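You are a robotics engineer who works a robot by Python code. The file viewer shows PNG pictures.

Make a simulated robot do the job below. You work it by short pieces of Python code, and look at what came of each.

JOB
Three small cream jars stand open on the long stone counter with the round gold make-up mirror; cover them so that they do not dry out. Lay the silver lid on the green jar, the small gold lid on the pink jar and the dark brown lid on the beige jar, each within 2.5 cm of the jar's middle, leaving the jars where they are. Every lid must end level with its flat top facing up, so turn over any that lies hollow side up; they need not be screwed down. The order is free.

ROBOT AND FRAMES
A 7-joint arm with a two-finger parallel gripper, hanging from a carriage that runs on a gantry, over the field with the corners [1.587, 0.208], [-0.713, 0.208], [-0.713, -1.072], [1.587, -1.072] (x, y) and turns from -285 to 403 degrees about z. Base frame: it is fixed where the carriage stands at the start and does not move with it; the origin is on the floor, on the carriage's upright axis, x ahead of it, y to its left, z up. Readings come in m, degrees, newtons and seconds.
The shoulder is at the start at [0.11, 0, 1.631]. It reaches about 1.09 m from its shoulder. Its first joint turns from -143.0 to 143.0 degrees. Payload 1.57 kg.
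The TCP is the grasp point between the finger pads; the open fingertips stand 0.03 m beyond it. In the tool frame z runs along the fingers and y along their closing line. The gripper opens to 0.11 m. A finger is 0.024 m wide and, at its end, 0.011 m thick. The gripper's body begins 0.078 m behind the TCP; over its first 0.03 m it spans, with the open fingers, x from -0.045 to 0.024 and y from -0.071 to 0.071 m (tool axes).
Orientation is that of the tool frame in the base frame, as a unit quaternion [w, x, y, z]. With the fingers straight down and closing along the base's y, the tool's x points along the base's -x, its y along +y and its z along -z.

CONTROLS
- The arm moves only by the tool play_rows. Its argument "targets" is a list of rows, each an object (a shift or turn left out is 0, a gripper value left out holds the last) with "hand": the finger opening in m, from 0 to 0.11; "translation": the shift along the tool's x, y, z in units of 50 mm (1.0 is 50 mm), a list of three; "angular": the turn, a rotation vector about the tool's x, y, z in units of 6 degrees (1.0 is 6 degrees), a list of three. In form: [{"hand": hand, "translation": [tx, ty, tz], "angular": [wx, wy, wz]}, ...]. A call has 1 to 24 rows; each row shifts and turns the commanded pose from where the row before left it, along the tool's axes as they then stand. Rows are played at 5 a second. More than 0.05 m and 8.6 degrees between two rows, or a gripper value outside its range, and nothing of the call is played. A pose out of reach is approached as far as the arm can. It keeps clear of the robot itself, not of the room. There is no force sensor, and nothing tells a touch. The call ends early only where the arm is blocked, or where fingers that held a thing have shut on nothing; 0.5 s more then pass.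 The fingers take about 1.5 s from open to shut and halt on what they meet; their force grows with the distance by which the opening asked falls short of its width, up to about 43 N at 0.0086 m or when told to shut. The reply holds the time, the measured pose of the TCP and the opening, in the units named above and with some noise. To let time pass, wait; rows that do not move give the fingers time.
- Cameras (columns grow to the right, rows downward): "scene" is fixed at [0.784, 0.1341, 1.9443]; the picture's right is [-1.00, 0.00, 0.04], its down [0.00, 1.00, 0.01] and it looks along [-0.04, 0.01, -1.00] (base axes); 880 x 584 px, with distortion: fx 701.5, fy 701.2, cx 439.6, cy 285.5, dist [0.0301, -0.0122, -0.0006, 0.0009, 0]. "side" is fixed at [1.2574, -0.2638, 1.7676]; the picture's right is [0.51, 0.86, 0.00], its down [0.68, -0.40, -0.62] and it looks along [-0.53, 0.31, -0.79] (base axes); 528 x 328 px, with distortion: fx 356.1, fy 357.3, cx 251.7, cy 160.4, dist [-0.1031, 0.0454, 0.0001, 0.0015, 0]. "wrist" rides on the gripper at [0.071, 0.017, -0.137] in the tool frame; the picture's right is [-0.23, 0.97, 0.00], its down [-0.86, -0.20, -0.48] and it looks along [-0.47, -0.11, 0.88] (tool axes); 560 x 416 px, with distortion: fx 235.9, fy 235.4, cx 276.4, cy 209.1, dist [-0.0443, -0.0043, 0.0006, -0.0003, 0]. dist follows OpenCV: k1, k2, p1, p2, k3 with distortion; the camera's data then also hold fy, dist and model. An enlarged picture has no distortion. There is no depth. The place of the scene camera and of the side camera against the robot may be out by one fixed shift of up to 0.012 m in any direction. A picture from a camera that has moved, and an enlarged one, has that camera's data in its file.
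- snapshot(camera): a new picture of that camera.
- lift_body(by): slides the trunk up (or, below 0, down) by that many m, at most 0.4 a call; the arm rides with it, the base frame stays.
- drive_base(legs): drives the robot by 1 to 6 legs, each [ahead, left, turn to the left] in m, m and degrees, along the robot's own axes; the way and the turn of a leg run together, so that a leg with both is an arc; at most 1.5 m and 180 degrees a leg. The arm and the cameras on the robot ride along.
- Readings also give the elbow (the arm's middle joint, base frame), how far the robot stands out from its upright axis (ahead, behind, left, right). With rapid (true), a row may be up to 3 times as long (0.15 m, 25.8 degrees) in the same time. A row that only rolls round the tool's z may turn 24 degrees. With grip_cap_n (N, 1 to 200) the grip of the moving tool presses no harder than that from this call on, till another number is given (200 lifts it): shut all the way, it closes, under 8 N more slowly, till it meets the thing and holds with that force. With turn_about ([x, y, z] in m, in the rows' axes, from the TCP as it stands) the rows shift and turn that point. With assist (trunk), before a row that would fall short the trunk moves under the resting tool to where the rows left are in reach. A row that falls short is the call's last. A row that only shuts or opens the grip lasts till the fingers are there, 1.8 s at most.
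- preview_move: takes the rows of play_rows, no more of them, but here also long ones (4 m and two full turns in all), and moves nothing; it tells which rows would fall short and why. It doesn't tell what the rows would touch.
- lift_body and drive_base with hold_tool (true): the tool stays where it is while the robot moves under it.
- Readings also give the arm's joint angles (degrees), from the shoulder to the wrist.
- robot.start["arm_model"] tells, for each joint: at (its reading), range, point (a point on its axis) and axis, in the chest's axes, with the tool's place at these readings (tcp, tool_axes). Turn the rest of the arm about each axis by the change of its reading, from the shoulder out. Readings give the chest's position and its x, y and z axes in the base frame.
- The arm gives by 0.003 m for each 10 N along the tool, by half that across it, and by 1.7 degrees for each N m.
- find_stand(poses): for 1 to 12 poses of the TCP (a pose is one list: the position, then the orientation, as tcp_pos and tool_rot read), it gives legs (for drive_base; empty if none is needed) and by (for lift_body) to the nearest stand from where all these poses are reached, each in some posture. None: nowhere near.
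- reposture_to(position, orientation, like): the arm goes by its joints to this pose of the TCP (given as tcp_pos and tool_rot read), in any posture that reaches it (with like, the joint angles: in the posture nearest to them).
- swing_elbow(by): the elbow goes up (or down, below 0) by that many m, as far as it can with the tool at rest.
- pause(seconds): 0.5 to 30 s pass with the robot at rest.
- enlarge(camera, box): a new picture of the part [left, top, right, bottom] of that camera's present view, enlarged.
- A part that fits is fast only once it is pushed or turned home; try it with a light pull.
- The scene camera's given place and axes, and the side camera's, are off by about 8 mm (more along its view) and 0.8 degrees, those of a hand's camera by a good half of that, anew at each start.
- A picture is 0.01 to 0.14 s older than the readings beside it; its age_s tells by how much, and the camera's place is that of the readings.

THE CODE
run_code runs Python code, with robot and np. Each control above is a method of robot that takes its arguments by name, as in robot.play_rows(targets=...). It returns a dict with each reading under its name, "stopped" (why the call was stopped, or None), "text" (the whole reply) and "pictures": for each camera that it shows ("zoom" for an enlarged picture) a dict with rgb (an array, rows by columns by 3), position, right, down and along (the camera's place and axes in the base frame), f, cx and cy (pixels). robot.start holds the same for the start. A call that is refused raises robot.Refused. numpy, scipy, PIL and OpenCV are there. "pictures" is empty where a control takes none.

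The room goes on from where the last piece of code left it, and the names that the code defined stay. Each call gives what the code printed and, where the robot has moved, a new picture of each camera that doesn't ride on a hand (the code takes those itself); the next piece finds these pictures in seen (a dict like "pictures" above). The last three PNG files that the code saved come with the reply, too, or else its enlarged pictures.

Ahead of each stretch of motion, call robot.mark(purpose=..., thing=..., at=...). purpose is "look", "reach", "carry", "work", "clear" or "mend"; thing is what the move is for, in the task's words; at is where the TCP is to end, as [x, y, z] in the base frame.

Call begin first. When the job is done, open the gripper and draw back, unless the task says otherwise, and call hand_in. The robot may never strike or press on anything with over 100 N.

Request:
begin()

```text
The code runs in /workdir/runs/start0.
t: 0.0
tcp_pos: [0.6346, -0.3585, 1.0705]
tool_rot: [0.0, 0.0, 1.0, -0.001]
grip_width: 0.1101
joint angles: [-3.8, 28.1, 25.5, -1.1, 4.5, -27.4, -47.6]
elbow: [0.4938, -0.2074, 1.4147]
trunk travel left (down, up): [-0.484, 0.111]
robot x, y, heading: [-0.0007, 0.0005, 0.0]
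stands out: [0.7, 0.14, 0.124, 0.429]
chest position: [-0.0, -0.0002, 1.5453]
chest axes: [[1.0, 0.0, 0.0], [0.0, 1.0, 0.0], [0.0, 0.0, 1.0]]
at 0 s; pictures: scene, side
```

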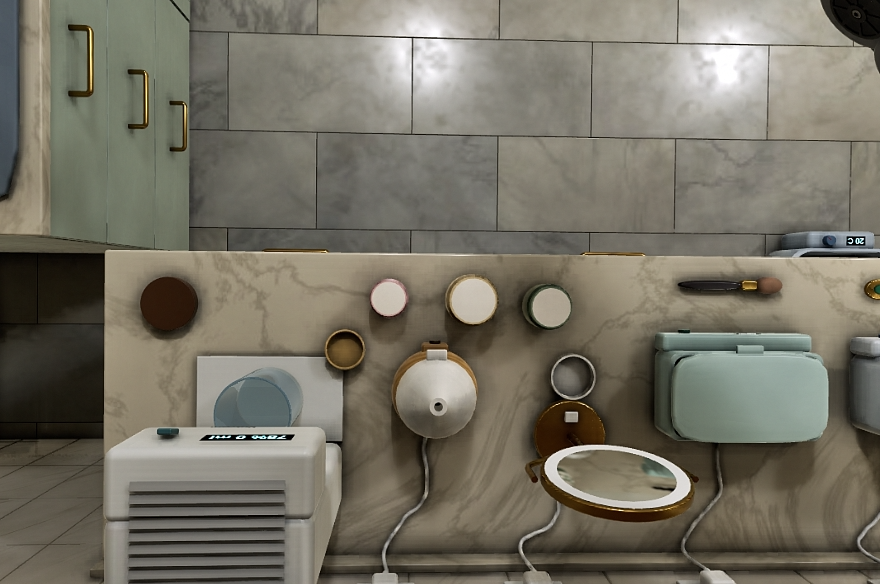

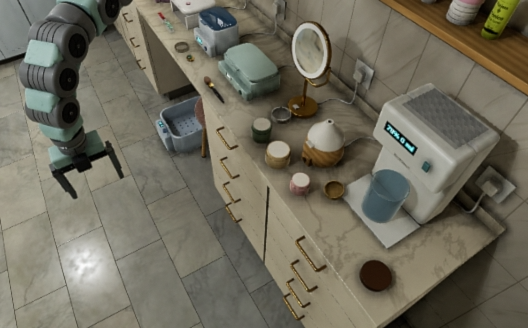

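```python
import json
s=robot.start
for k,v in s.items():
    if k not in('pictures',): print(k, v)
print({k:{kk:vv for kk,vv in v.items() if kk!='rgb'} for k,v in s['pictures'].items()})
from PIL import Image
a=robot.enlarge(camera='scene',box=[300,250,620,460])
Image.fromarray(a['pictures']['zoom']['rgb']).save('a.png')
print({kk:vv for kk,vv in a['pictures']['zoom'].items() if kk!='rgb'}, a['pictures']['zoom']['rgb'].shape)
b=robot.enlarge(camera='side',box=[230,80,370,220])
Image.fromarray(b['pictures']['zoom']['rgb']).save('b.png')
c=robot.enlarge(camera='side',box=[335,235,415,315])
Image.fromarray(c['pictures']['zoom']['rgb']).save('c.png')
```

```text
stopped None
text t: 0.0
tcp_pos: [0.6346, -0.3585, 1.0705]
tool_rot: [0.0, 0.0, 1.0, -0.001]
grip_width: 0.1101
joint angles: [-3.8, 28.1, 25.5, -1.1, 4.5, -27.4, -47.6]
elbow: [0.4938, -0.2074, 1.4147]
trunk travel left (down, up): [-0.484, 0.111]
robot x, y, heading: [-0.0007, 0.0005, 0.0]
stands out: [0.7, 0.14, 0.124, 0.429]
chest position: [-0.0, -0.0002, 1.5453]
chest axes: [[1.0, 0.0, 0.0], [0.0, 1.0, 0.0], [0.0, 0.0, 1.0]]
t 0.0
tcp_pos [0.6346, -0.3585, 1.0705]
tool_rot [0.0, 0.0, 1.0, -0.001]
grip_width 0.1101
joint angles [-3.8, 28.1, 25.5, -1.1, 4.5, -27.4, -47.6]
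elbow [0.4938, -0.2074, 1.4147]
trunk travel left (down, up) [-0.484, 0.111]
robot x, y, heading [-0.0007, 0.0005, 0.0]
stands out [0.7, 0.14, 0.124, 0.429]
chest position [-0.0, -0.0002, 1.5453]
chest axes [[1.0, 0.0, 0.0], [0.0, 1.0, 0.0], [0.0, 0.0, 1.0]]
arm_model {'at': [-3.79, 28.09, 25.47, -1.09, 4.49, -27.36, -47.63], 'range': [[-141.0, 141.0], [-24.0, 37.0], [-36.0, 36.0], [-17.0, 37.0], [-164.0, 164.0], [-39.0, 39.0], [-172.0, 172.0]], 'point': [[0.11, 0.0, 0.085], [0.1946, 0.0056, -0.0937], [0.3195, -0.0142, -0.1061], [0.4951, -0.2052, -0.1298], [0.5386, -0.2529, -0.1388], [0.634, -0.3576, -0.2425], [0.634, -0.3576, -0.3025]], 'axis': [[0.0, 0.0, -1.0], [0.1983, -2.9934, 0.0], [-0.1993, -0.0132, -1.99], [-2.9172, -2.7192, 0.3102], [0.6674, -0.7318, -0.1381], [-2.2165, -2.0216, 0.0001], [-0.0002, 0.0001, -1.0]], 'slides': [False, False, False, False, False, False, False], 'tcp': [0.634, -0.3575, -0.4755], 'tool_axes': [[-1.0, 0.0, 0.0002], [0.0, 1.0, 0.0001], [-0.0002, 0.0001, -1.0]]}
{'scene': {'position': array([0.784 , 0.1341, 1.9443]), 'right': array([-9.99e-01,  1.00e-04,  4.36e-02]), 'down': array([5.0e-04, 1.0e+00, 8.3e-03]), 'along': array([-0.0436,  0.0083, -0.999 ]), 'f': 701.5, 'cx': 439.6, 'cy': 285.5, 'fy': 701.2, 'dist': array([ 0.0301, -0.0122, -0.0006,  0.0009,  0.    ]), 'model': 'radial', 'age_s': 0.092}, 'wrist': {'position': array([ 0.5628, -0.3412,  1.2076]), 'right': array([ 0.228 ,  0.9737, -0.0014]), 'down': array([ 0.8558, -0.1996,  0.4771]), 'along': array([ 0.4644, -0.11  , -0.8788]), 'f': 235.9, 'cx': 276.4, 'cy': 209.1, 'fy': 235.4, 'dist': array([-0.0443, -0.0043,  0.0006, -0.0003,  0.    ]), 'model': 'radial', 'age_s': 0.052}, 'side': {'position': array([ 1.2574, -0.2638,  1.7676]), 'right': array([0.5058, 0.8627, 0.    ]), 'down':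 array([ 0.6775, -0.3972, -0.619 ]), 'along': array([-0.534 ,  0.3131, -0.7854]), 'f': 356.1, 'cx': 251.7, 'cy': 160.4, 'fy': 357.3, 'dist': array([-1.031e-01,  4.540e-02,  1.000e-04,  1.500e-03,  0.000e+00]), 'model': 'radial', 'age_s': 0.061}}
{'position': array([0.784 , 0.1341, 1.9443]), 'right': array([-9.99e-01,  1.00e-04,  4.36e-02]), 'down': array([5.0e-04, 1.0e+00, 8.3e-03]), 'along': array([-0.0436,  0.0083, -0.999 ]), 'f': 1932.8, 'cx': 384.3, 'cy': 98.9, 'age_s': 0.092} (580, 880, 3)
at 0 s; pictures: a.png, b.png, c.png
```

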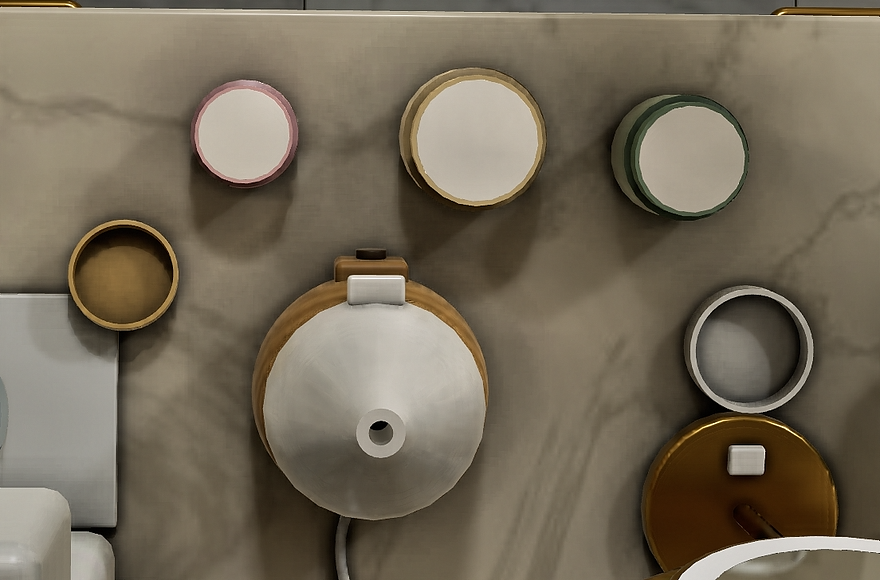

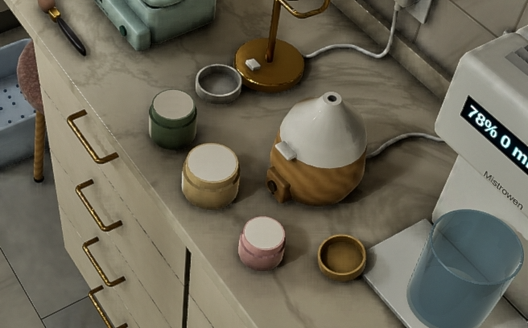

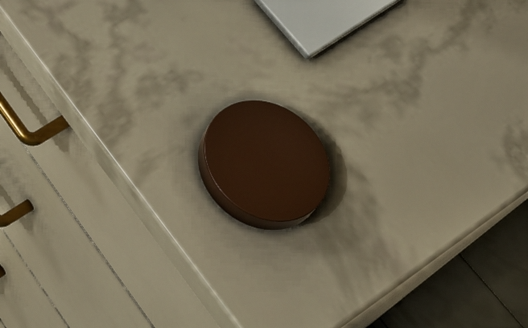

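```python
import cv2
from scipy.spatial.transform import Rotation as Rot
from scipy.optimize import least_squares
def zoom(cam,box,name=None):
    z=robot.enlarge(camera=cam,box=list(box))['pictures']['zoom']
    if name: Image.fromarray(z['rgb']).save(name)
    return z
def camR(p):
    M=np.array([p['right'],p['down'],p['along']],float).T
    u,_,vt=np.linalg.svd(M); return u@vt
def Kof(p): return np.array([[p['f'],0,p['cx']],[0,p.get('fy',p['f']),p['cy']],[0,0,1.]])
def Dof(p): return np.array(p.get('dist',np.zeros(5)),float)
def ray(p,uv):
    n=cv2.undistortPoints(np.array(uv,float).reshape(-1,1,2),Kof(p),Dof(p)).reshape(-1,2)
    d=np.c_[n,np.ones(len(n))]@camR(p).T
    return np.array(p['position'],float), d/np.linalg.norm(d,axis=1)[:,None]
def onz(p,uv,z):
    o,d=ray(p,uv); return o+d*((z-o[2])/d[:,2])[:,None]
def proj(p,X):
    X=np.array(X,float).reshape(-1,3)
    Xc=(X-np.array(p['position']))@camR(p)
    uv,_=cv2.projectPoints(Xc,np.zeros(3),np.zeros(3),Kof(p),Dof(p)); return uv.reshape(-1,2)
def tri(obs):
    A=np.zeros((3,3));b=np.zeros(3);L=[]
    for p,uv in obs:
        o,d=ray(p,uv);d=d[0];M=np.eye(3)-np.outer(d,d);A+=M;b+=M@o;L.append((M,o))
    X=np.linalg.solve(A,b); return X,[float(np.linalg.norm(M@(X-o))) for M,o in L]
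Z={}
Z['s1']=zoom('scene',[310,265,430,380],'a.png')
Z['d1']=zoom('side',[275,160,355,210],'b.png')
Z['d2']=zoom('side',[235,100,315,175],'c.png')
for k in Z: print(k,Z[k]['rgb'].shape,Z[k]['f'])
```

```text
s1 (580, 880, 3) 3540.1
d1 (328, 528, 3) 2324.0
d2 (328, 528, 3) 1555.7
at 0 s; pictures: a.png, b.png, c.png
```

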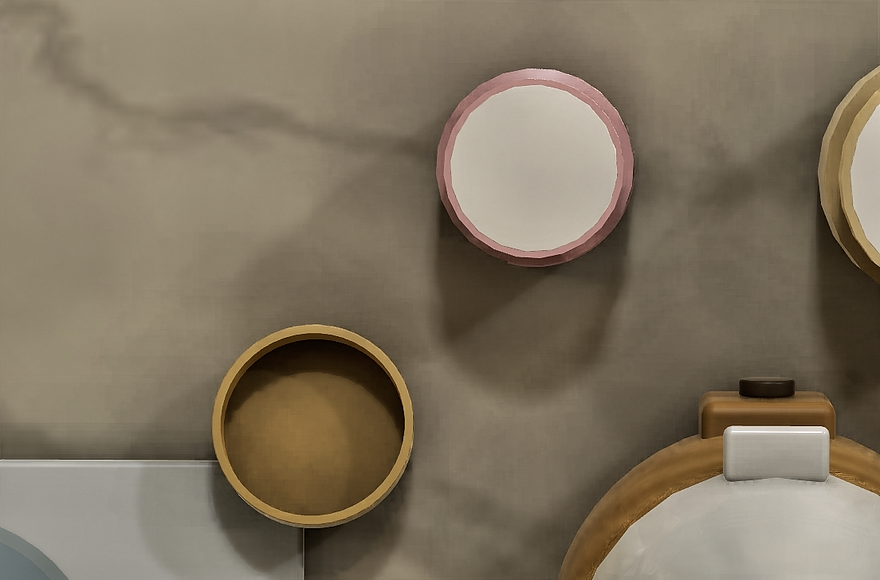

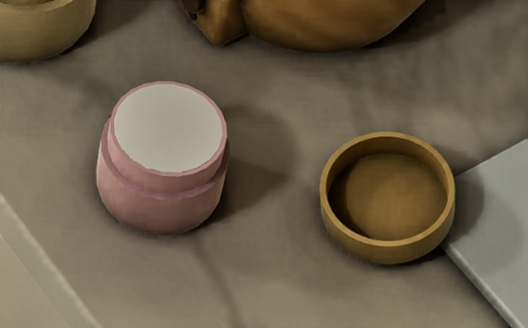

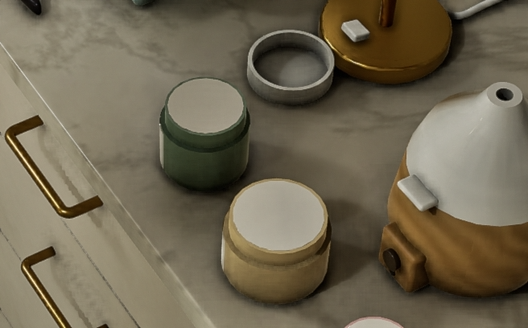

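```python
Z['s2']=zoom('scene',[440,265,620,410],'a.png')
Z['s3']=zoom('scene',[110,255,230,345],'b.png')
w=robot.snapshot(camera='wrist')['pictures']['wrist']
Image.fromarray(w['rgb']).save('c.png')
print(Z['s2']['f'],Z['s3']['f'])
print('pink',tri([(Z['s1'],(534,168)),(Z['d1'],(168,128))]))
print('gold',tri([(Z['s1'],(313,424)),(Z['d1'],(387,188))]))
print('tray corner',tri([(Z['s1'],(304,460)),(Z['d1'],(437,244))]))
```

```text
2808.8 4528.0
pink (array([0.81379545, 0.1615082 , 0.91899657]), [0.0002862255907190946, 0.00028622559071924346])
gold (array([0.87943793, 0.23741964, 0.89826644]), [0.00042509417064012914, 0.0004250941706402213])
tray corner (array([0.891413  , 0.25822864, 0.852901  ]), [0.007690451837676418, 0.007690451837676724])
at 0 s; pictures: a.png, b.png, c.png
```

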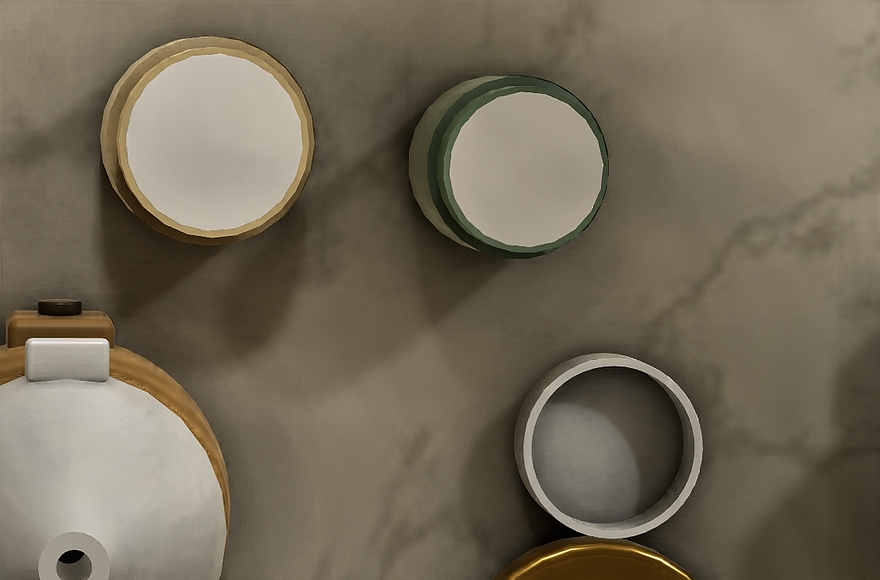

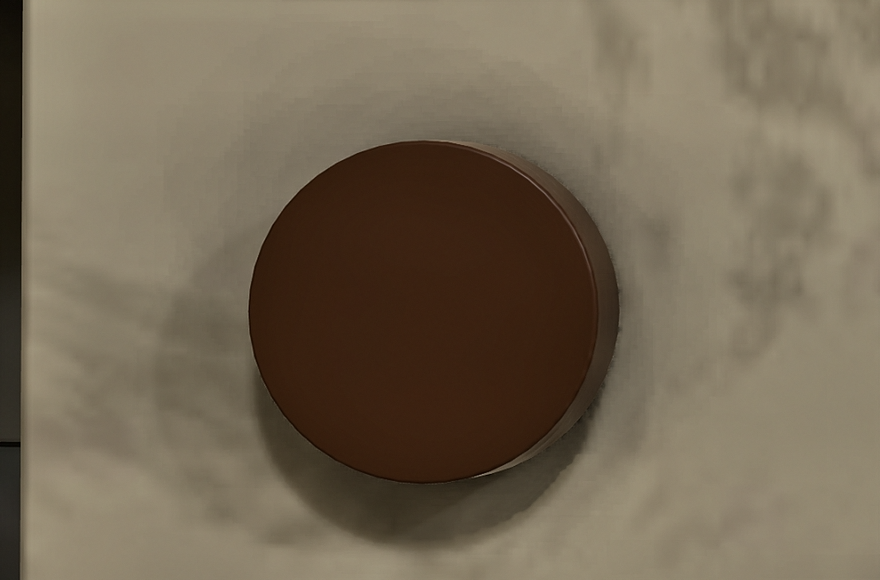

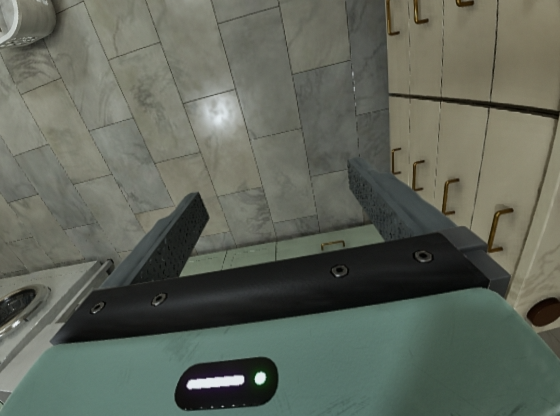

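```python
Z['d3']=c['pictures']['zoom']
Z['db']=b['pictures']['zoom']
Z['sa']=a['pictures']['zoom']
def circ_fit(obs,x0):
    # obs: list of (pic, pts); horizontal circle x,y,z,r
    def res(v):
        out=[]
        for p,pts in obs:
            P=onz(p,pts,v[2]); out+=list(np.hypot(P[:,0]-v[0],P[:,1]-v[1])-v[3])
        return out
    r=least_squares(res,x0); return r.x.round(4), np.abs(r.fun).max().round(4)
print('pink top',circ_fit([(Z['s1'],[(443,168),(625,168),(534,78),(534,258)]),(Z['d1'],[(110,124),(227,133),(166,81),(173,176)])],[.81,.16,.92,.03]))
print('gold rim',circ_fit([(Z['s1'],[(212,424),(413,424),(313,324),(313,524)]),(Z['d1'],[(320,186),(455,192),(386,131),(389,247)])],[.88,.24,.9,.03]))
print('beige top',circ_fit([(Z['s2'],[(118,142),(311,142),(214,46),(214,238)]),(Z['d2'],[(229,212),(328,219),(278,178),(281,256)])],[.69,.16,.92,.03]))
print('green top',circ_fit([(Z['s2'],[(444,169),(609,169),(526,86),(526,252)]),(Z['d2'],[(165,107),(246,108),(204,77),(206,137)])],[.58,.16,.92,.03]))
print('silver rim',circ_fit([(Z['s2'],[(523,447),(703,447),(613,358),(613,537)]),(Z['d2'],[(247,59),(334,61),(289,30),(292,91)])],[.55,.27,.9,.03]))
print('brown top',circ_fit([(Z['s3'],[(249,312),(597,312),(421,140),(421,484)]),(Z['d3'],[(203,148),(331,175),(253,100),(278,222)])],[1.14,.16,.9,.04]))
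print('diffuser top',tri([(Z['s2'],(74,566)),(Z['d2'],(505,94))]))
print('mirror btn',tri([(Z['sa'],(747,459)),(Z['d2'],(355,28))]))
S=s['pictures']['scene'];D=s['pictures']['side']
Z['d4']=zoom('side',[260,10,360,130],'a.png')
Z['s4']=zoom('scene',[510,340,720,540],'b.png')
Z['d5']=zoom('side',[300,140,528,328],'c.png')
```

```text
pink top (array([0.8138, 0.1616, 0.9192, 0.026 ]), np.float64(0.0005))
gold rim (array([0.8796, 0.2374, 0.8986, 0.0301]), np.float64(0.0014))
beige top (array([0.6902, 0.1643, 0.9271, 0.0352]), np.float64(0.0007))
green top (array([0.5766, 0.1738, 0.9314, 0.0304]), np.float64(0.0008))
silver rim (array([0.5349, 0.2806, 0.8916, 0.0344]), np.float64(0.0014))
brown top (array([1.1393, 0.17  , 0.8941, 0.0394]), np.float64(0.0018))
diffuser top (array([0.74565245, 0.29996665, 1.02816534]), [2.963562262858544e-05, 2.9635622628788252e-05])
mirror btn (array([0.54024408, 0.33808809, 0.90327259]), [0.001073376227738653, 0.0010733762277386559])
at 0 s; pictures: a.png, b.png, c.png
```

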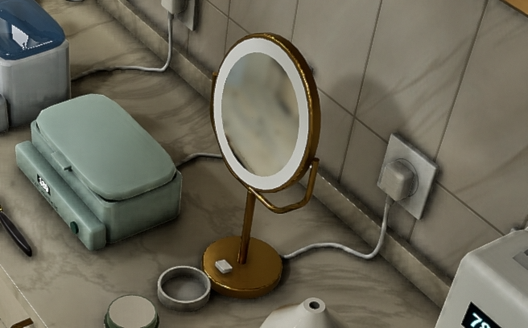

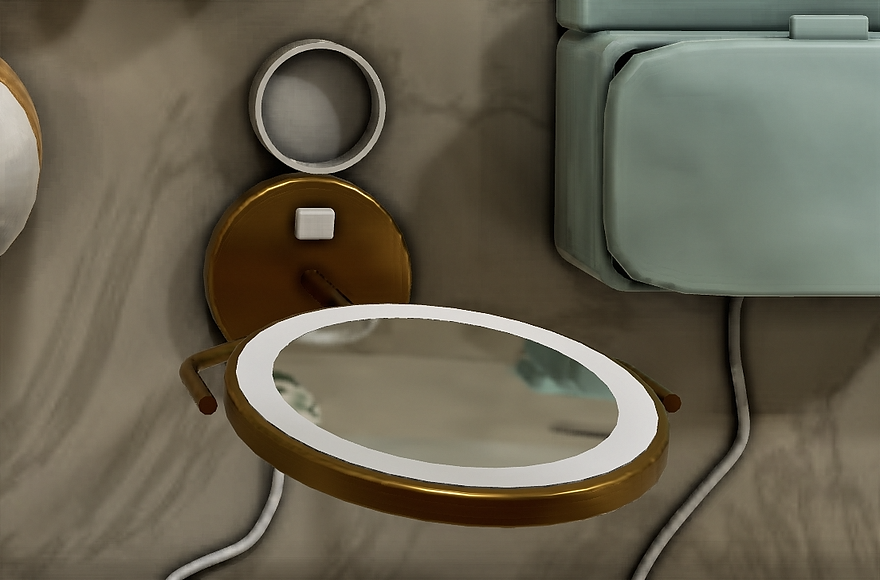

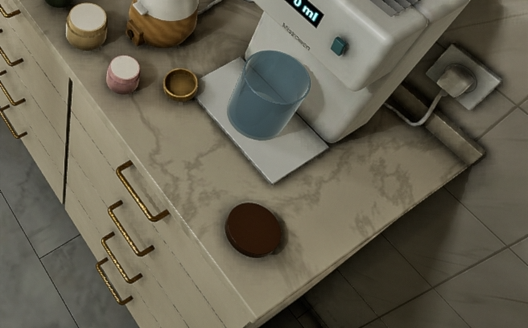

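```python
print('counter corner',tri([(S,(105,251)),(Z['d5'],(250,326))]))
print('tray corner L',tri([(S,(197,356)),(Z['d5'],(272,182))]))
print('tray corner (d3)',tri([(S,(197,356)),(Z['d3'],(307,54))]))
print('glass top',tri([(S,(244,404)),(Z['d5'],(276,78))]))
print('mirror pin near',tri([(Z['s4'],(207,406)),(Z['d4'],(316,160))]))
print('mirror pin far',tri([(Z['s4'],(673,403)),(Z['d4'],(215,75))]))
print('mirror centre',tri([(Z['s4'],(446,393)),(Z['d4'],(260,115))]))
print('disp btn',tri([(S,(167,432)),(Z['d5'],(339,45))]))
for n,uv in dict(e1=(105,251),e2=(440,254),e3=(800,258),brush0=(678,286),brush1=(782,286),box=(655,335),box2=(655,425),back=(440,555)).items(): print(n,onz(S,uv,0.873).round(3))
print('box top',tri([(Z['s4'],(607,240)),(Z['d4'],(178,170))]))
print('disp top corner',tri([(S,(322,444)),(D,(390,100))]))
print(onz(Z['sa'],[(252,400),(490,400),(371,248),(371,275)],0.92))
import inspect
print([m for m in dir(robot) if not m.startswith('_')])
```

```text
counter corner (array([1.23971416, 0.08879125, 0.85875198]), [0.003137684807244511, 0.0031376848072447168])
tray corner L (array([1.09793159, 0.24781229, 0.89055384]), [0.0011021387259953239, 0.0011021387259951383])
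tray corner (d3) (array([1.09843083, 0.24776037, 0.88750132]), [0.0005672256952660485, 0.0005672256952659458])
glass top (array([0.99945921, 0.29689478, 1.02078309]), [0.001337231078425555, 0.0013372310784255078])
mirror pin near (array([0.63546407, 0.36968156, 1.12112471]), [0.0011724644829146603, 0.001172464482914656])
mirror pin far (array([0.44060958, 0.37110142, 1.11791706]), [0.0020910679869817475, 0.002091067986981775])
mirror centre (array([0.53716657, 0.36568098, 1.12127397]), [0.001002094962374358, 0.0010020949623743595])
disp btn (array([1.05043131, 0.30215311, 1.15776721]), [0.00033574943082139206, 0.0003357494308215859])
e1 [[1.236 0.092 0.873]]
e2 [[0.737 0.095 0.873]]
e3 [[0.178 0.101 0.873]]
brush0 [[0.369 0.144 0.873]]
brush1 [[0.206 0.144 0.873]]
box [[0.404 0.22  0.873]]
box2 [[0.404 0.359 0.873]]
back [[0.737 0.555 0.873]]
box top (array([0.4182351 , 0.33648189, 0.97701727]), [0.0030188863592997325, 0.0030188863592999168])
disp top corner (array([0.88307055, 0.31317449, 1.21403479]), [0.012380156189404997, 0.012380156189405082])
[[0.80944561 0.30204605 0.92      ]
 [0.68298296 0.30296706 0.92      ]
 [0.74637015 0.22173782 0.92      ]
 [0.74637267 0.23607697 0.92      ]]
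['Refused', 'start']
at 0 s; pictures: none, as the robot has not moved
```

```python
CAM={'scene':S,'side':D}
def zat(cam,X,mag=6,name=None):
    p=CAM[cam];H,W=p['rgb'].shape[:2];u,v=proj(p,X)[0]
    w=W/mag/2;h=H/mag/2
    u=np.clip(u,w,W-w);v=np.clip(v,h,H-h)
    return zoom(cam,[int(round(u-w)),int(round(v-h)),int(round(u+w)),int(round(v+h))],name)
obj=dict(pink=[.8138,.1616,.9192,.026],gold=[.8796,.2374,.8986,.0301],beige=[.6902,.1643,.9271,.0352],green=[.5766,.1738,.9314,.0304],silver=[.5349,.2806,.8916,.0344],brown=[1.1393,.17,.8941,.0394])
REF={}
for k,v in obj.items():
    for cam in CAM: REF[k,cam]=zat(cam,np.array(v[:3])-[0,0,.015],mag=7)
def crop(p,X,half,size=480):
    # crop about 3D point, half in m
    u,v=proj(p,X)[0];d=np.dot(np.array(X)-p['position'],p['along']);h=half*p['f']/d
    sc=size/(2*h);M=np.array([[sc,0,size/2-sc*u],[0,sc,size/2-sc*v]])
    q=dict(p);q['rgb']=cv2.warpAffine(p['rgb'],M,(size,size),flags=cv2.INTER_CUBIC)
    q['f']=p['f']*sc;q['fy']=p.get('fy',p['f'])*sc;q['cx']=p['cx']*sc+M[0,2];q['cy']=p['cy']*sc+M[1,2]
    return q
def gam(im,g=0.7): return (255*(im/255.)**g).astype(np.uint8)
CR={}
for cam,nm in(('scene','a.png'),('side','b.png')):
    ims=[]
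    for k in ['pink','beige','green','gold','brown','silver']:
        CR[k,cam]=crop(REF[k,cam],np.array(obj[k][:3])-[0,0,.015],0.052)
        ims.append(gam(CR[k,cam]['rgb']))
    Image.fromarray(np.vstack([np.hstack(ims[:3]),np.hstack(ims[3:])])).save(nm)
g=zoom('side',[10,90,170,210],'c.png');Z['g0']=g
```

```text
at 0 s; pictures: a.png, b.png, c.png
```

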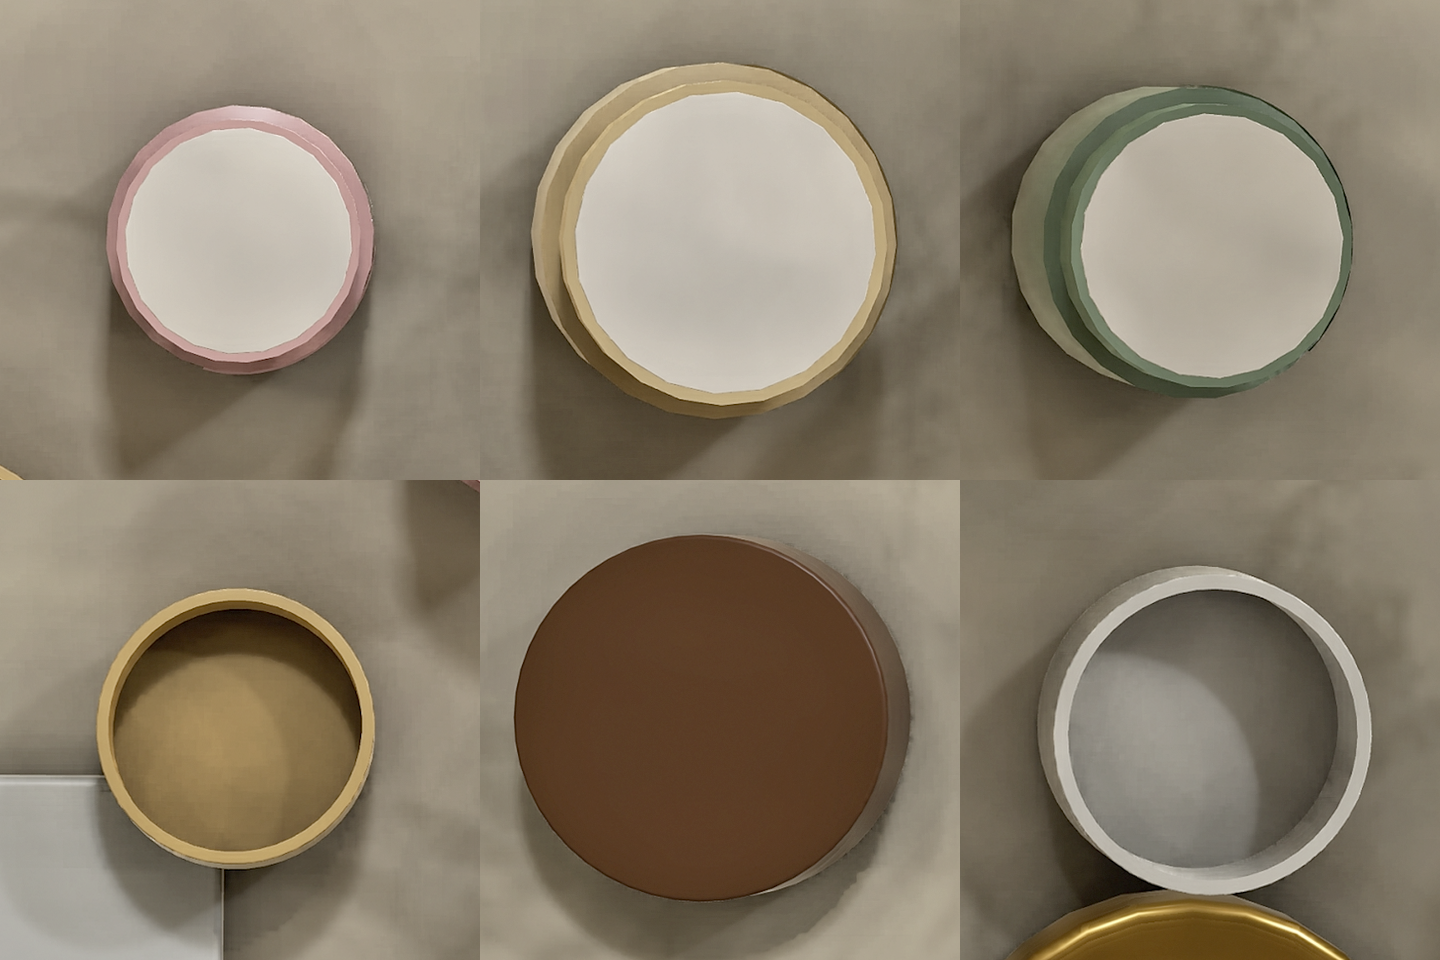

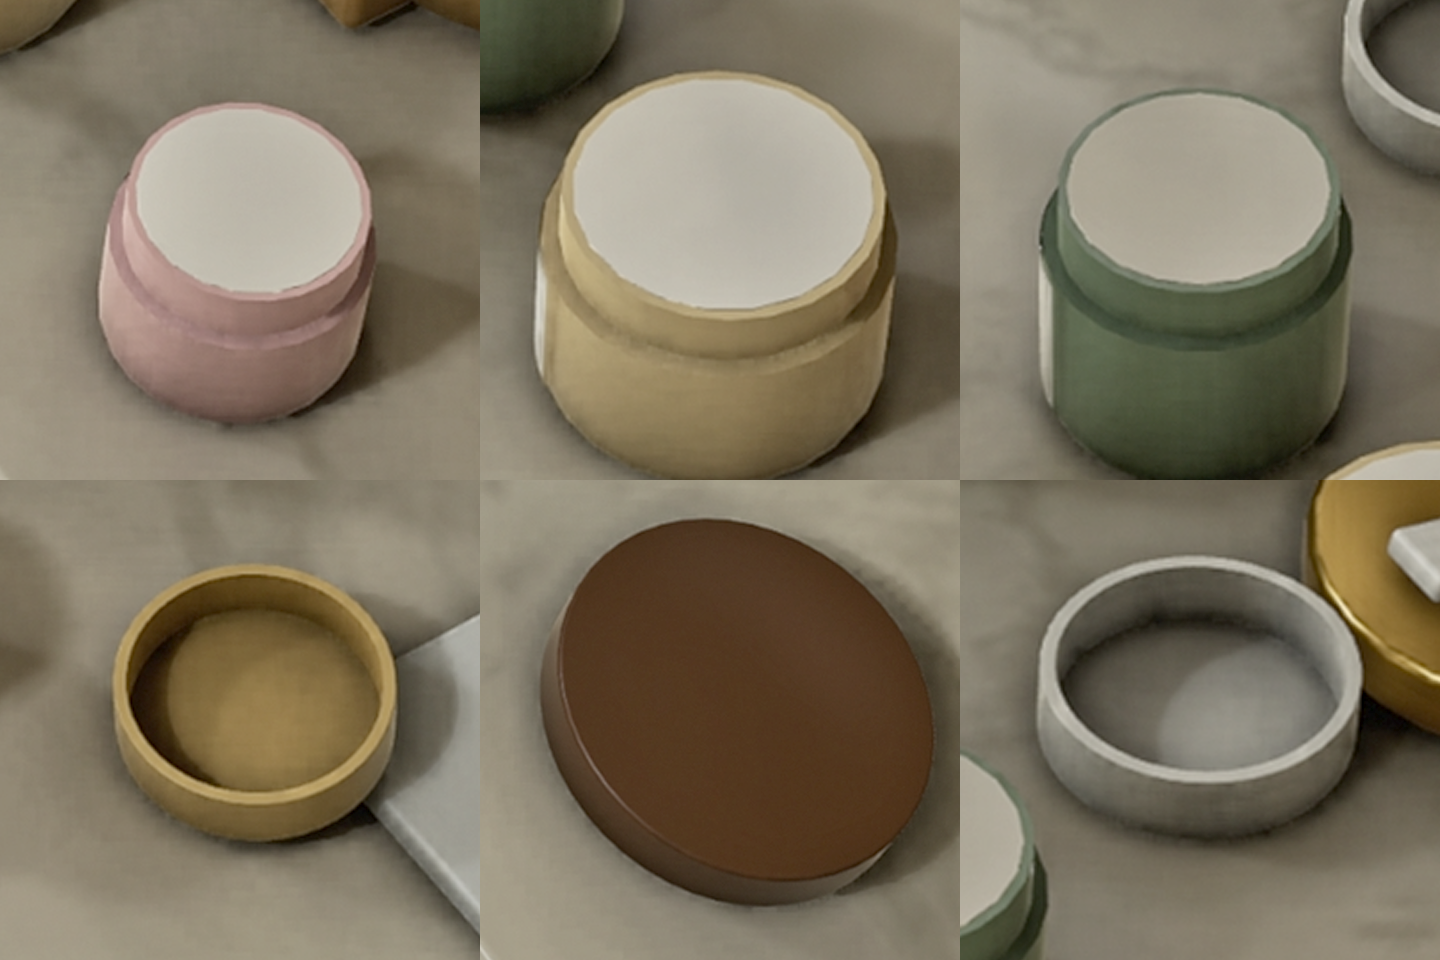

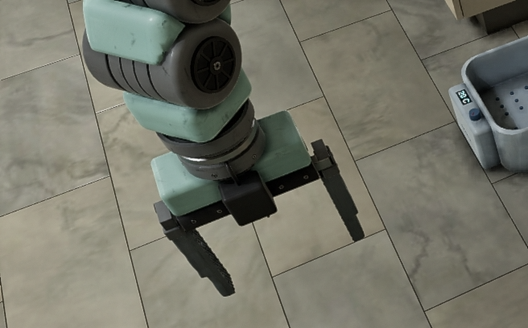

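```python
from scipy.ndimage import map_coordinates, gaussian_filter
def basis(n):
    n=np.array(n,float);n/=np.linalg.norm(n)
    a=np.array([1.,0,0]) if abs(n[0])<.7 else np.array([0,0,1.])
    e1=a-n*(a@n);e1/=np.linalg.norm(e1);return e1,np.cross(n,e1),n
def cpts(c,n,r,th):
    e1,e2,n=basis(n);return np.array(c)+r*(np.outer(np.cos(th),e1)+np.outer(np.sin(th),e2))
def edges(p,c,n,r,win=5,sign=0,rng=None,N=120,sig=1.0,minmag=1.0):
    # rng: list of picture-angle ranges (deg, 0=right, 90=down)
    th=np.linspace(0,2*np.pi,N,endpoint=False)
    uv=proj(p,cpts(c,n,r,th));uv2=proj(p,cpts(c,n,r,th+1e-3));c0=proj(p,c)[0]
    t=uv2-uv;t/=np.linalg.norm(t,axis=1)[:,None];nn=np.c_[t[:,1],-t[:,0]]
    nn*=np.sign(((uv-c0)*nn).sum(1))[:,None]
    im=gaussian_filter(gam(p['rgb']).astype(float),(sig,sig,0));out=[]
    ss=np.arange(-win,win+.01,.25)
    for a,b in zip(uv,nn):
        ang=np.degrees(np.arctan2(*(a-c0)[::-1]))%360
        if rng is not None and not any(((ang-lo)%360)<=((hi-lo)%360) for lo,hi in rng): continue
        P=a+np.outer(ss,b)
        if P.min()<1 or P[:,0].max()>im.shape[1]-2 or P[:,1].max()>im.shape[0]-2: continue
        v=np.stack([map_coordinates(im[...,k],[P[:,1],P[:,0]],order=1) for k in range(3)],1)
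        g=gaussian_filter(np.gradient(v,.25,axis=0),(2,0))
        m=np.linalg.norm(g,axis=1) if sign==0 else sign*g.mean(1)
        i=m.argmax()
        if 0<i<len(ss)-1 and m[i]>minmag: out.append(P[i])
    return np.array(out).reshape(-1,2)
def cres(p,pts,c,n,r):
    # signed picture distance to the projected circle, in m at the circle's depth
    if len(pts)==0: return np.zeros(0)
    th=np.linspace(0,2*np.pi,360,endpoint=False);uv=proj(p,cpts(c,n,r,th));c0=uv.mean(0)
    t=np.roll(uv,-1,0)-np.roll(uv,1,0);t/=np.linalg.norm(t,axis=1)[:,None];nn=np.c_[t[:,1],-t[:,0]]
    nn*=np.sign(((uv-c0)*nn).sum(1))[:,None]
    i=((pts[:,None]-uv[None])**2).sum(2).argmin(1)
    d=np.dot(np.array(c)-p['position'],p['along'])
    return ((pts-uv[i])*nn[i]).sum(1)*d/p['f']
def draw(p,circs,pts=None):
    im=gam(p['rgb']).copy()
    for (c,n,r) in circs:
        uv=proj(p,cpts(c,n,r,np.linspace(0,2*np.pi,90)))
        for q in uv: cv2.circle(im,tuple(np.round(q*16).astype(int)),12,(255,0,0),-1,cv2.LINE_AA,4)
    if pts is not None:
        for q in pts: cv2.circle(im,tuple(np.round(q*16).astype(int)),12,(0,0,255),-1,cv2.LINE_AA,4)
    return im
def fitc(pics,c,n,r,sign=0,free_n=True,free_r=True,wins=(7,4,3),rngs=None):
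    c=np.array(c,float);n=np.array(n,float)
    for win in wins:
        E=[edges(p,c,n,r,win,sign,None if rngs is None else rngs[i]) for i,p in enumerate(pics)]
        e1,e2,n0=basis(n)
        def un(v):
            nn=n0+(e1*v[3]+e2*v[4])*free_n*20; return c+v[:3],nn/np.linalg.norm(nn),r+v[5]*free_r
        f=lambda v:np.concatenate([cres(p,e,*un(v*1e-3)) for p,e in zip(pics,E)]+[v*1e-6])*1e3
        R=least_squares(f,np.zeros(6),loss='soft_l1',f_scale=.15,diff_step=None);c,n,r=un(R.x*1e-3)
    return c,n,r,np.median(np.abs(R.fun)),E
np.set_printoptions(precision=4,suppress=True,linewidth=150)
FIT={};rows=[[],[]]
for k,r0,sg,n0 in [('pink',.0243,-1,[0,0,1]),('beige',.0322,-1,[0,0,1]),('green',.028,-1,[0,0,1]),('gold',.0265,1,[0,-.15,1]),('brown',.0394,0,[0,0,1]),('silver',.0307,1,[0,0,1])]:
    pics=[CR[k,'scene'],CR[k,'side']]
    c_,n_,r_,e,E=fitc(pics,obj[k][:3],n0,r0,sg);FIT[k]=(c_,n_,r_,E)
    print(k,c_,n_,round(r_,4),round(e,3))
    for i in (0,1): rows[i].append(draw(pics[i],[(c_,n_,r_)],E[i]))
for i,nm in enumerate(['a.png','b.png']):
    Image.fromarray(np.vstack([np.hstack(rows[i][:3]),np.hstack(rows[i][3:])])).save(nm)
```

```text
pink [0.8134 0.1623 0.9184] [0.1005 0.0654 0.9928] 0.0249 0.139
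beige [0.6904 0.164  0.9288] [ 0.0008 -0.011   0.9999] 0.0319 0.184
green [0.5774 0.1742 0.9331] [-0.0432 -0.046   0.998 ] 0.0281 0.116
gold [0.8795 0.2372 0.8987] [-0.0503 -0.1946  0.9796] 0.0269 0.211
brown [1.1395 0.1702 0.8943] [-0.0331 -0.0275  0.9991] 0.0395 0.107
silver [0.5349 0.2807 0.892 ] [ 0.0127 -0.0409  0.9991] 0.0301 0.132
at 0 s; pictures: a.png, b.png
```

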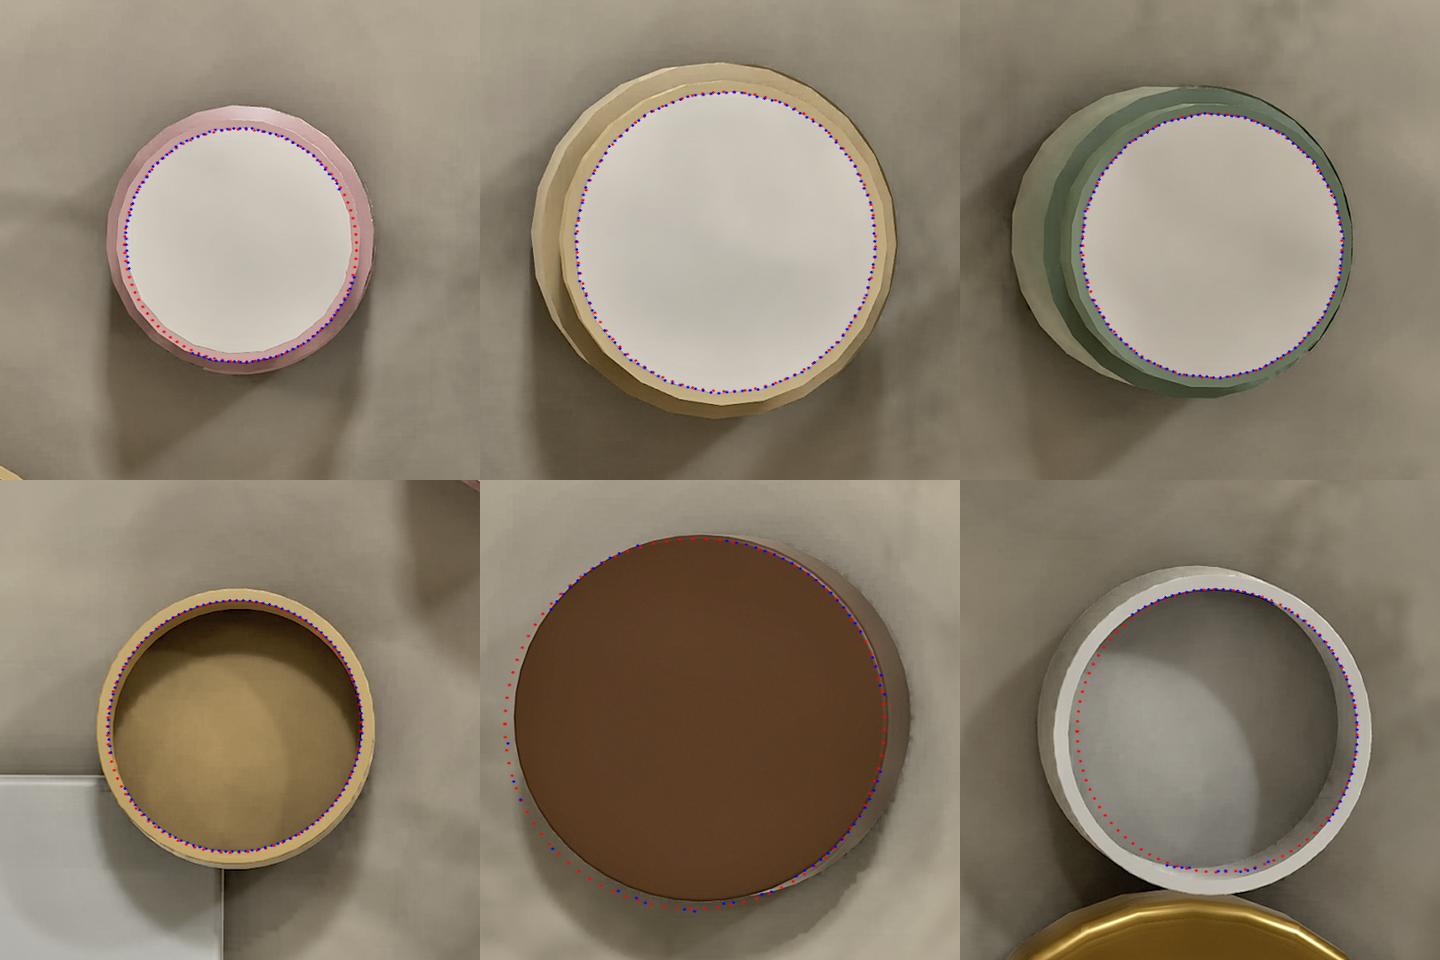

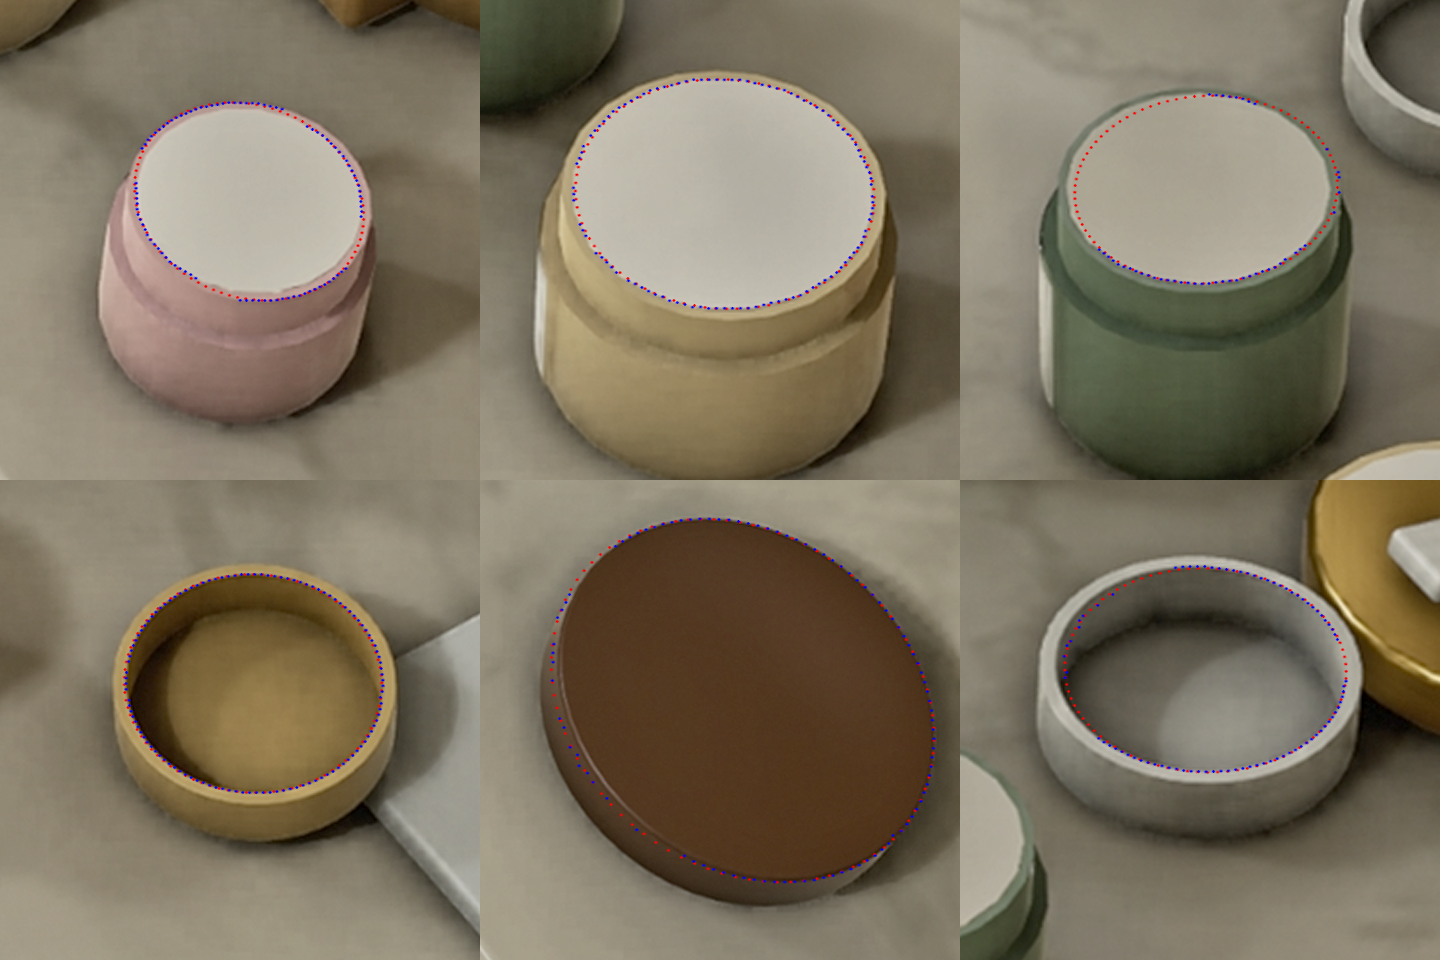

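```python
UP=np.array([0,0,1.])
def fit1(p,pts,c,n,r,sign=0,rng=None,wins=(4,3),free_r=True):
    # single view: start from hand-picked points, refine on edges
    c=np.array(c,float);Rm=camR(p)
    def go(pts,c,r):
        un=lambda v:(c+Rm[:,0]*v[0]+Rm[:,1]*v[1],n,r+v[2]*free_r)
        R=least_squares(lambda v:np.r_[cres(p,pts,*un(v*1e-3))*1e3,v*1e-3],np.zeros(3),loss='soft_l1',f_scale=.2)
        c2,_,r2=un(R.x*1e-3);return c2,r2
    if pts is not None: c,r=go(np.array(pts,float),c,r)
    for w_ in wins:
        E=edges(p,c,n,r,w_,sign,rng);c,r=go(E,c,r)
    return E,c,r
off=dict(pink=(0,0),beige=(480,0),green=(960,0),gold=(0,480),brown=(480,480),silver=(960,480))
init={('pink','scene'):[(126,240),(352,240),(239,128),(239,353)],('pink','side'):[(136,195),(363,207),(243,108),(256,293)],
('beige','scene'):[(577,242),(875,242),(726,92),(726,392)],('beige','side'):[(573,192),(874,196),(720,79),(728,308)],
('green','scene'):[(1083,245),(1343,245),(1213,114),(1213,377)],('green','side'):[(1067,188),(1330,188),(1198,94),(1198,283)],
('gold','scene'):[(108,726),(362,726),(235,600),(235,852)],('gold','side'):[(126,680),(383,686),(250,574),(258,793)],
('brown','scene'):[(514,717),(888,717),(701,534),(701,901)],('brown','side'):[(558,668),(933,735),(708,518),(785,882)],
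('silver','scene'):[(1069,733),(1357,733),(1213,589),(1213,877)],('silver','side'):[(1056,668),(1346,670),(1198,566),(1202,772)]}
SG=dict(pink=-1,beige=-1,green=-1,gold=1,brown=0,silver=1)
EO={};rows=[[],[]]
for k in off:
    for i,cam in enumerate(CAM):
        n_=FIT['gold'][1] if k=='gold' else UP
        E,c_,r_=fit1(CR[k,cam],np.array(init[k,cam])-off[k],FIT[k][0],n_,FIT[k][2],SG[k]);EO[k,cam]=E
        rows[i].append(draw(CR[k,cam],[],E));print(k,cam,c_,round(r_,4),len(E))
for i,nm in enumerate(['a.png','b.png']):
    Image.fromarray(np.vstack([np.hstack(rows[i][:3]),np.hstack(rows[i][3:])])).save(nm)
def Rq(q): return Rot.from_quat([q[1],q[2],q[3],q[0]]).as_matrix()
R0=Rq(s['tool_rot']);P0=np.array(s['tcp_pos'])
ims=[];G0=[]
for sy in(-1,1):
    X=P0+R0@[0,sy*.058,.01];q=crop(zat('side',X,6),X,.045);G0.append(q);im=gam(q['rgb']).copy()
    for x in(-.012,.012):
        for y in(.055,.066):
            cv2.circle(im,tuple(proj(q,P0+R0@[x,sy*y,.03])[0].round().astype(int)),2,(255,0,0),-1)
    ims.append(im)
Image.fromarray(np.hstack(ims)).save('c.png')
```

```text
pink scene [0.8137 0.1612 0.9183] 0.024 120
pink side [0.8132 0.1623 0.9185] 0.024 120
beige scene [0.6906 0.1642 0.9288] 0.0319 120
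beige side [0.6902 0.1637 0.9288] 0.0321 118
green scene [0.5774 0.1743 0.9331] 0.028 120
green side [0.5764 0.1729 0.9332] 0.0281 120
gold scene [0.8793 0.237  0.8987] 0.0268 119
gold side [0.8797 0.2375 0.8987] 0.0268 119
brown scene [1.1383 0.1691 0.8943] 0.0392 119
brown side [1.1398 0.171  0.8944] 0.0391 117
silver scene [0.5358 0.2815 0.892 ] 0.0311 114
silver side [0.5342 0.28   0.8922] 0.0312 113
at 0 s; pictures: a.png, b.png, c.png
```

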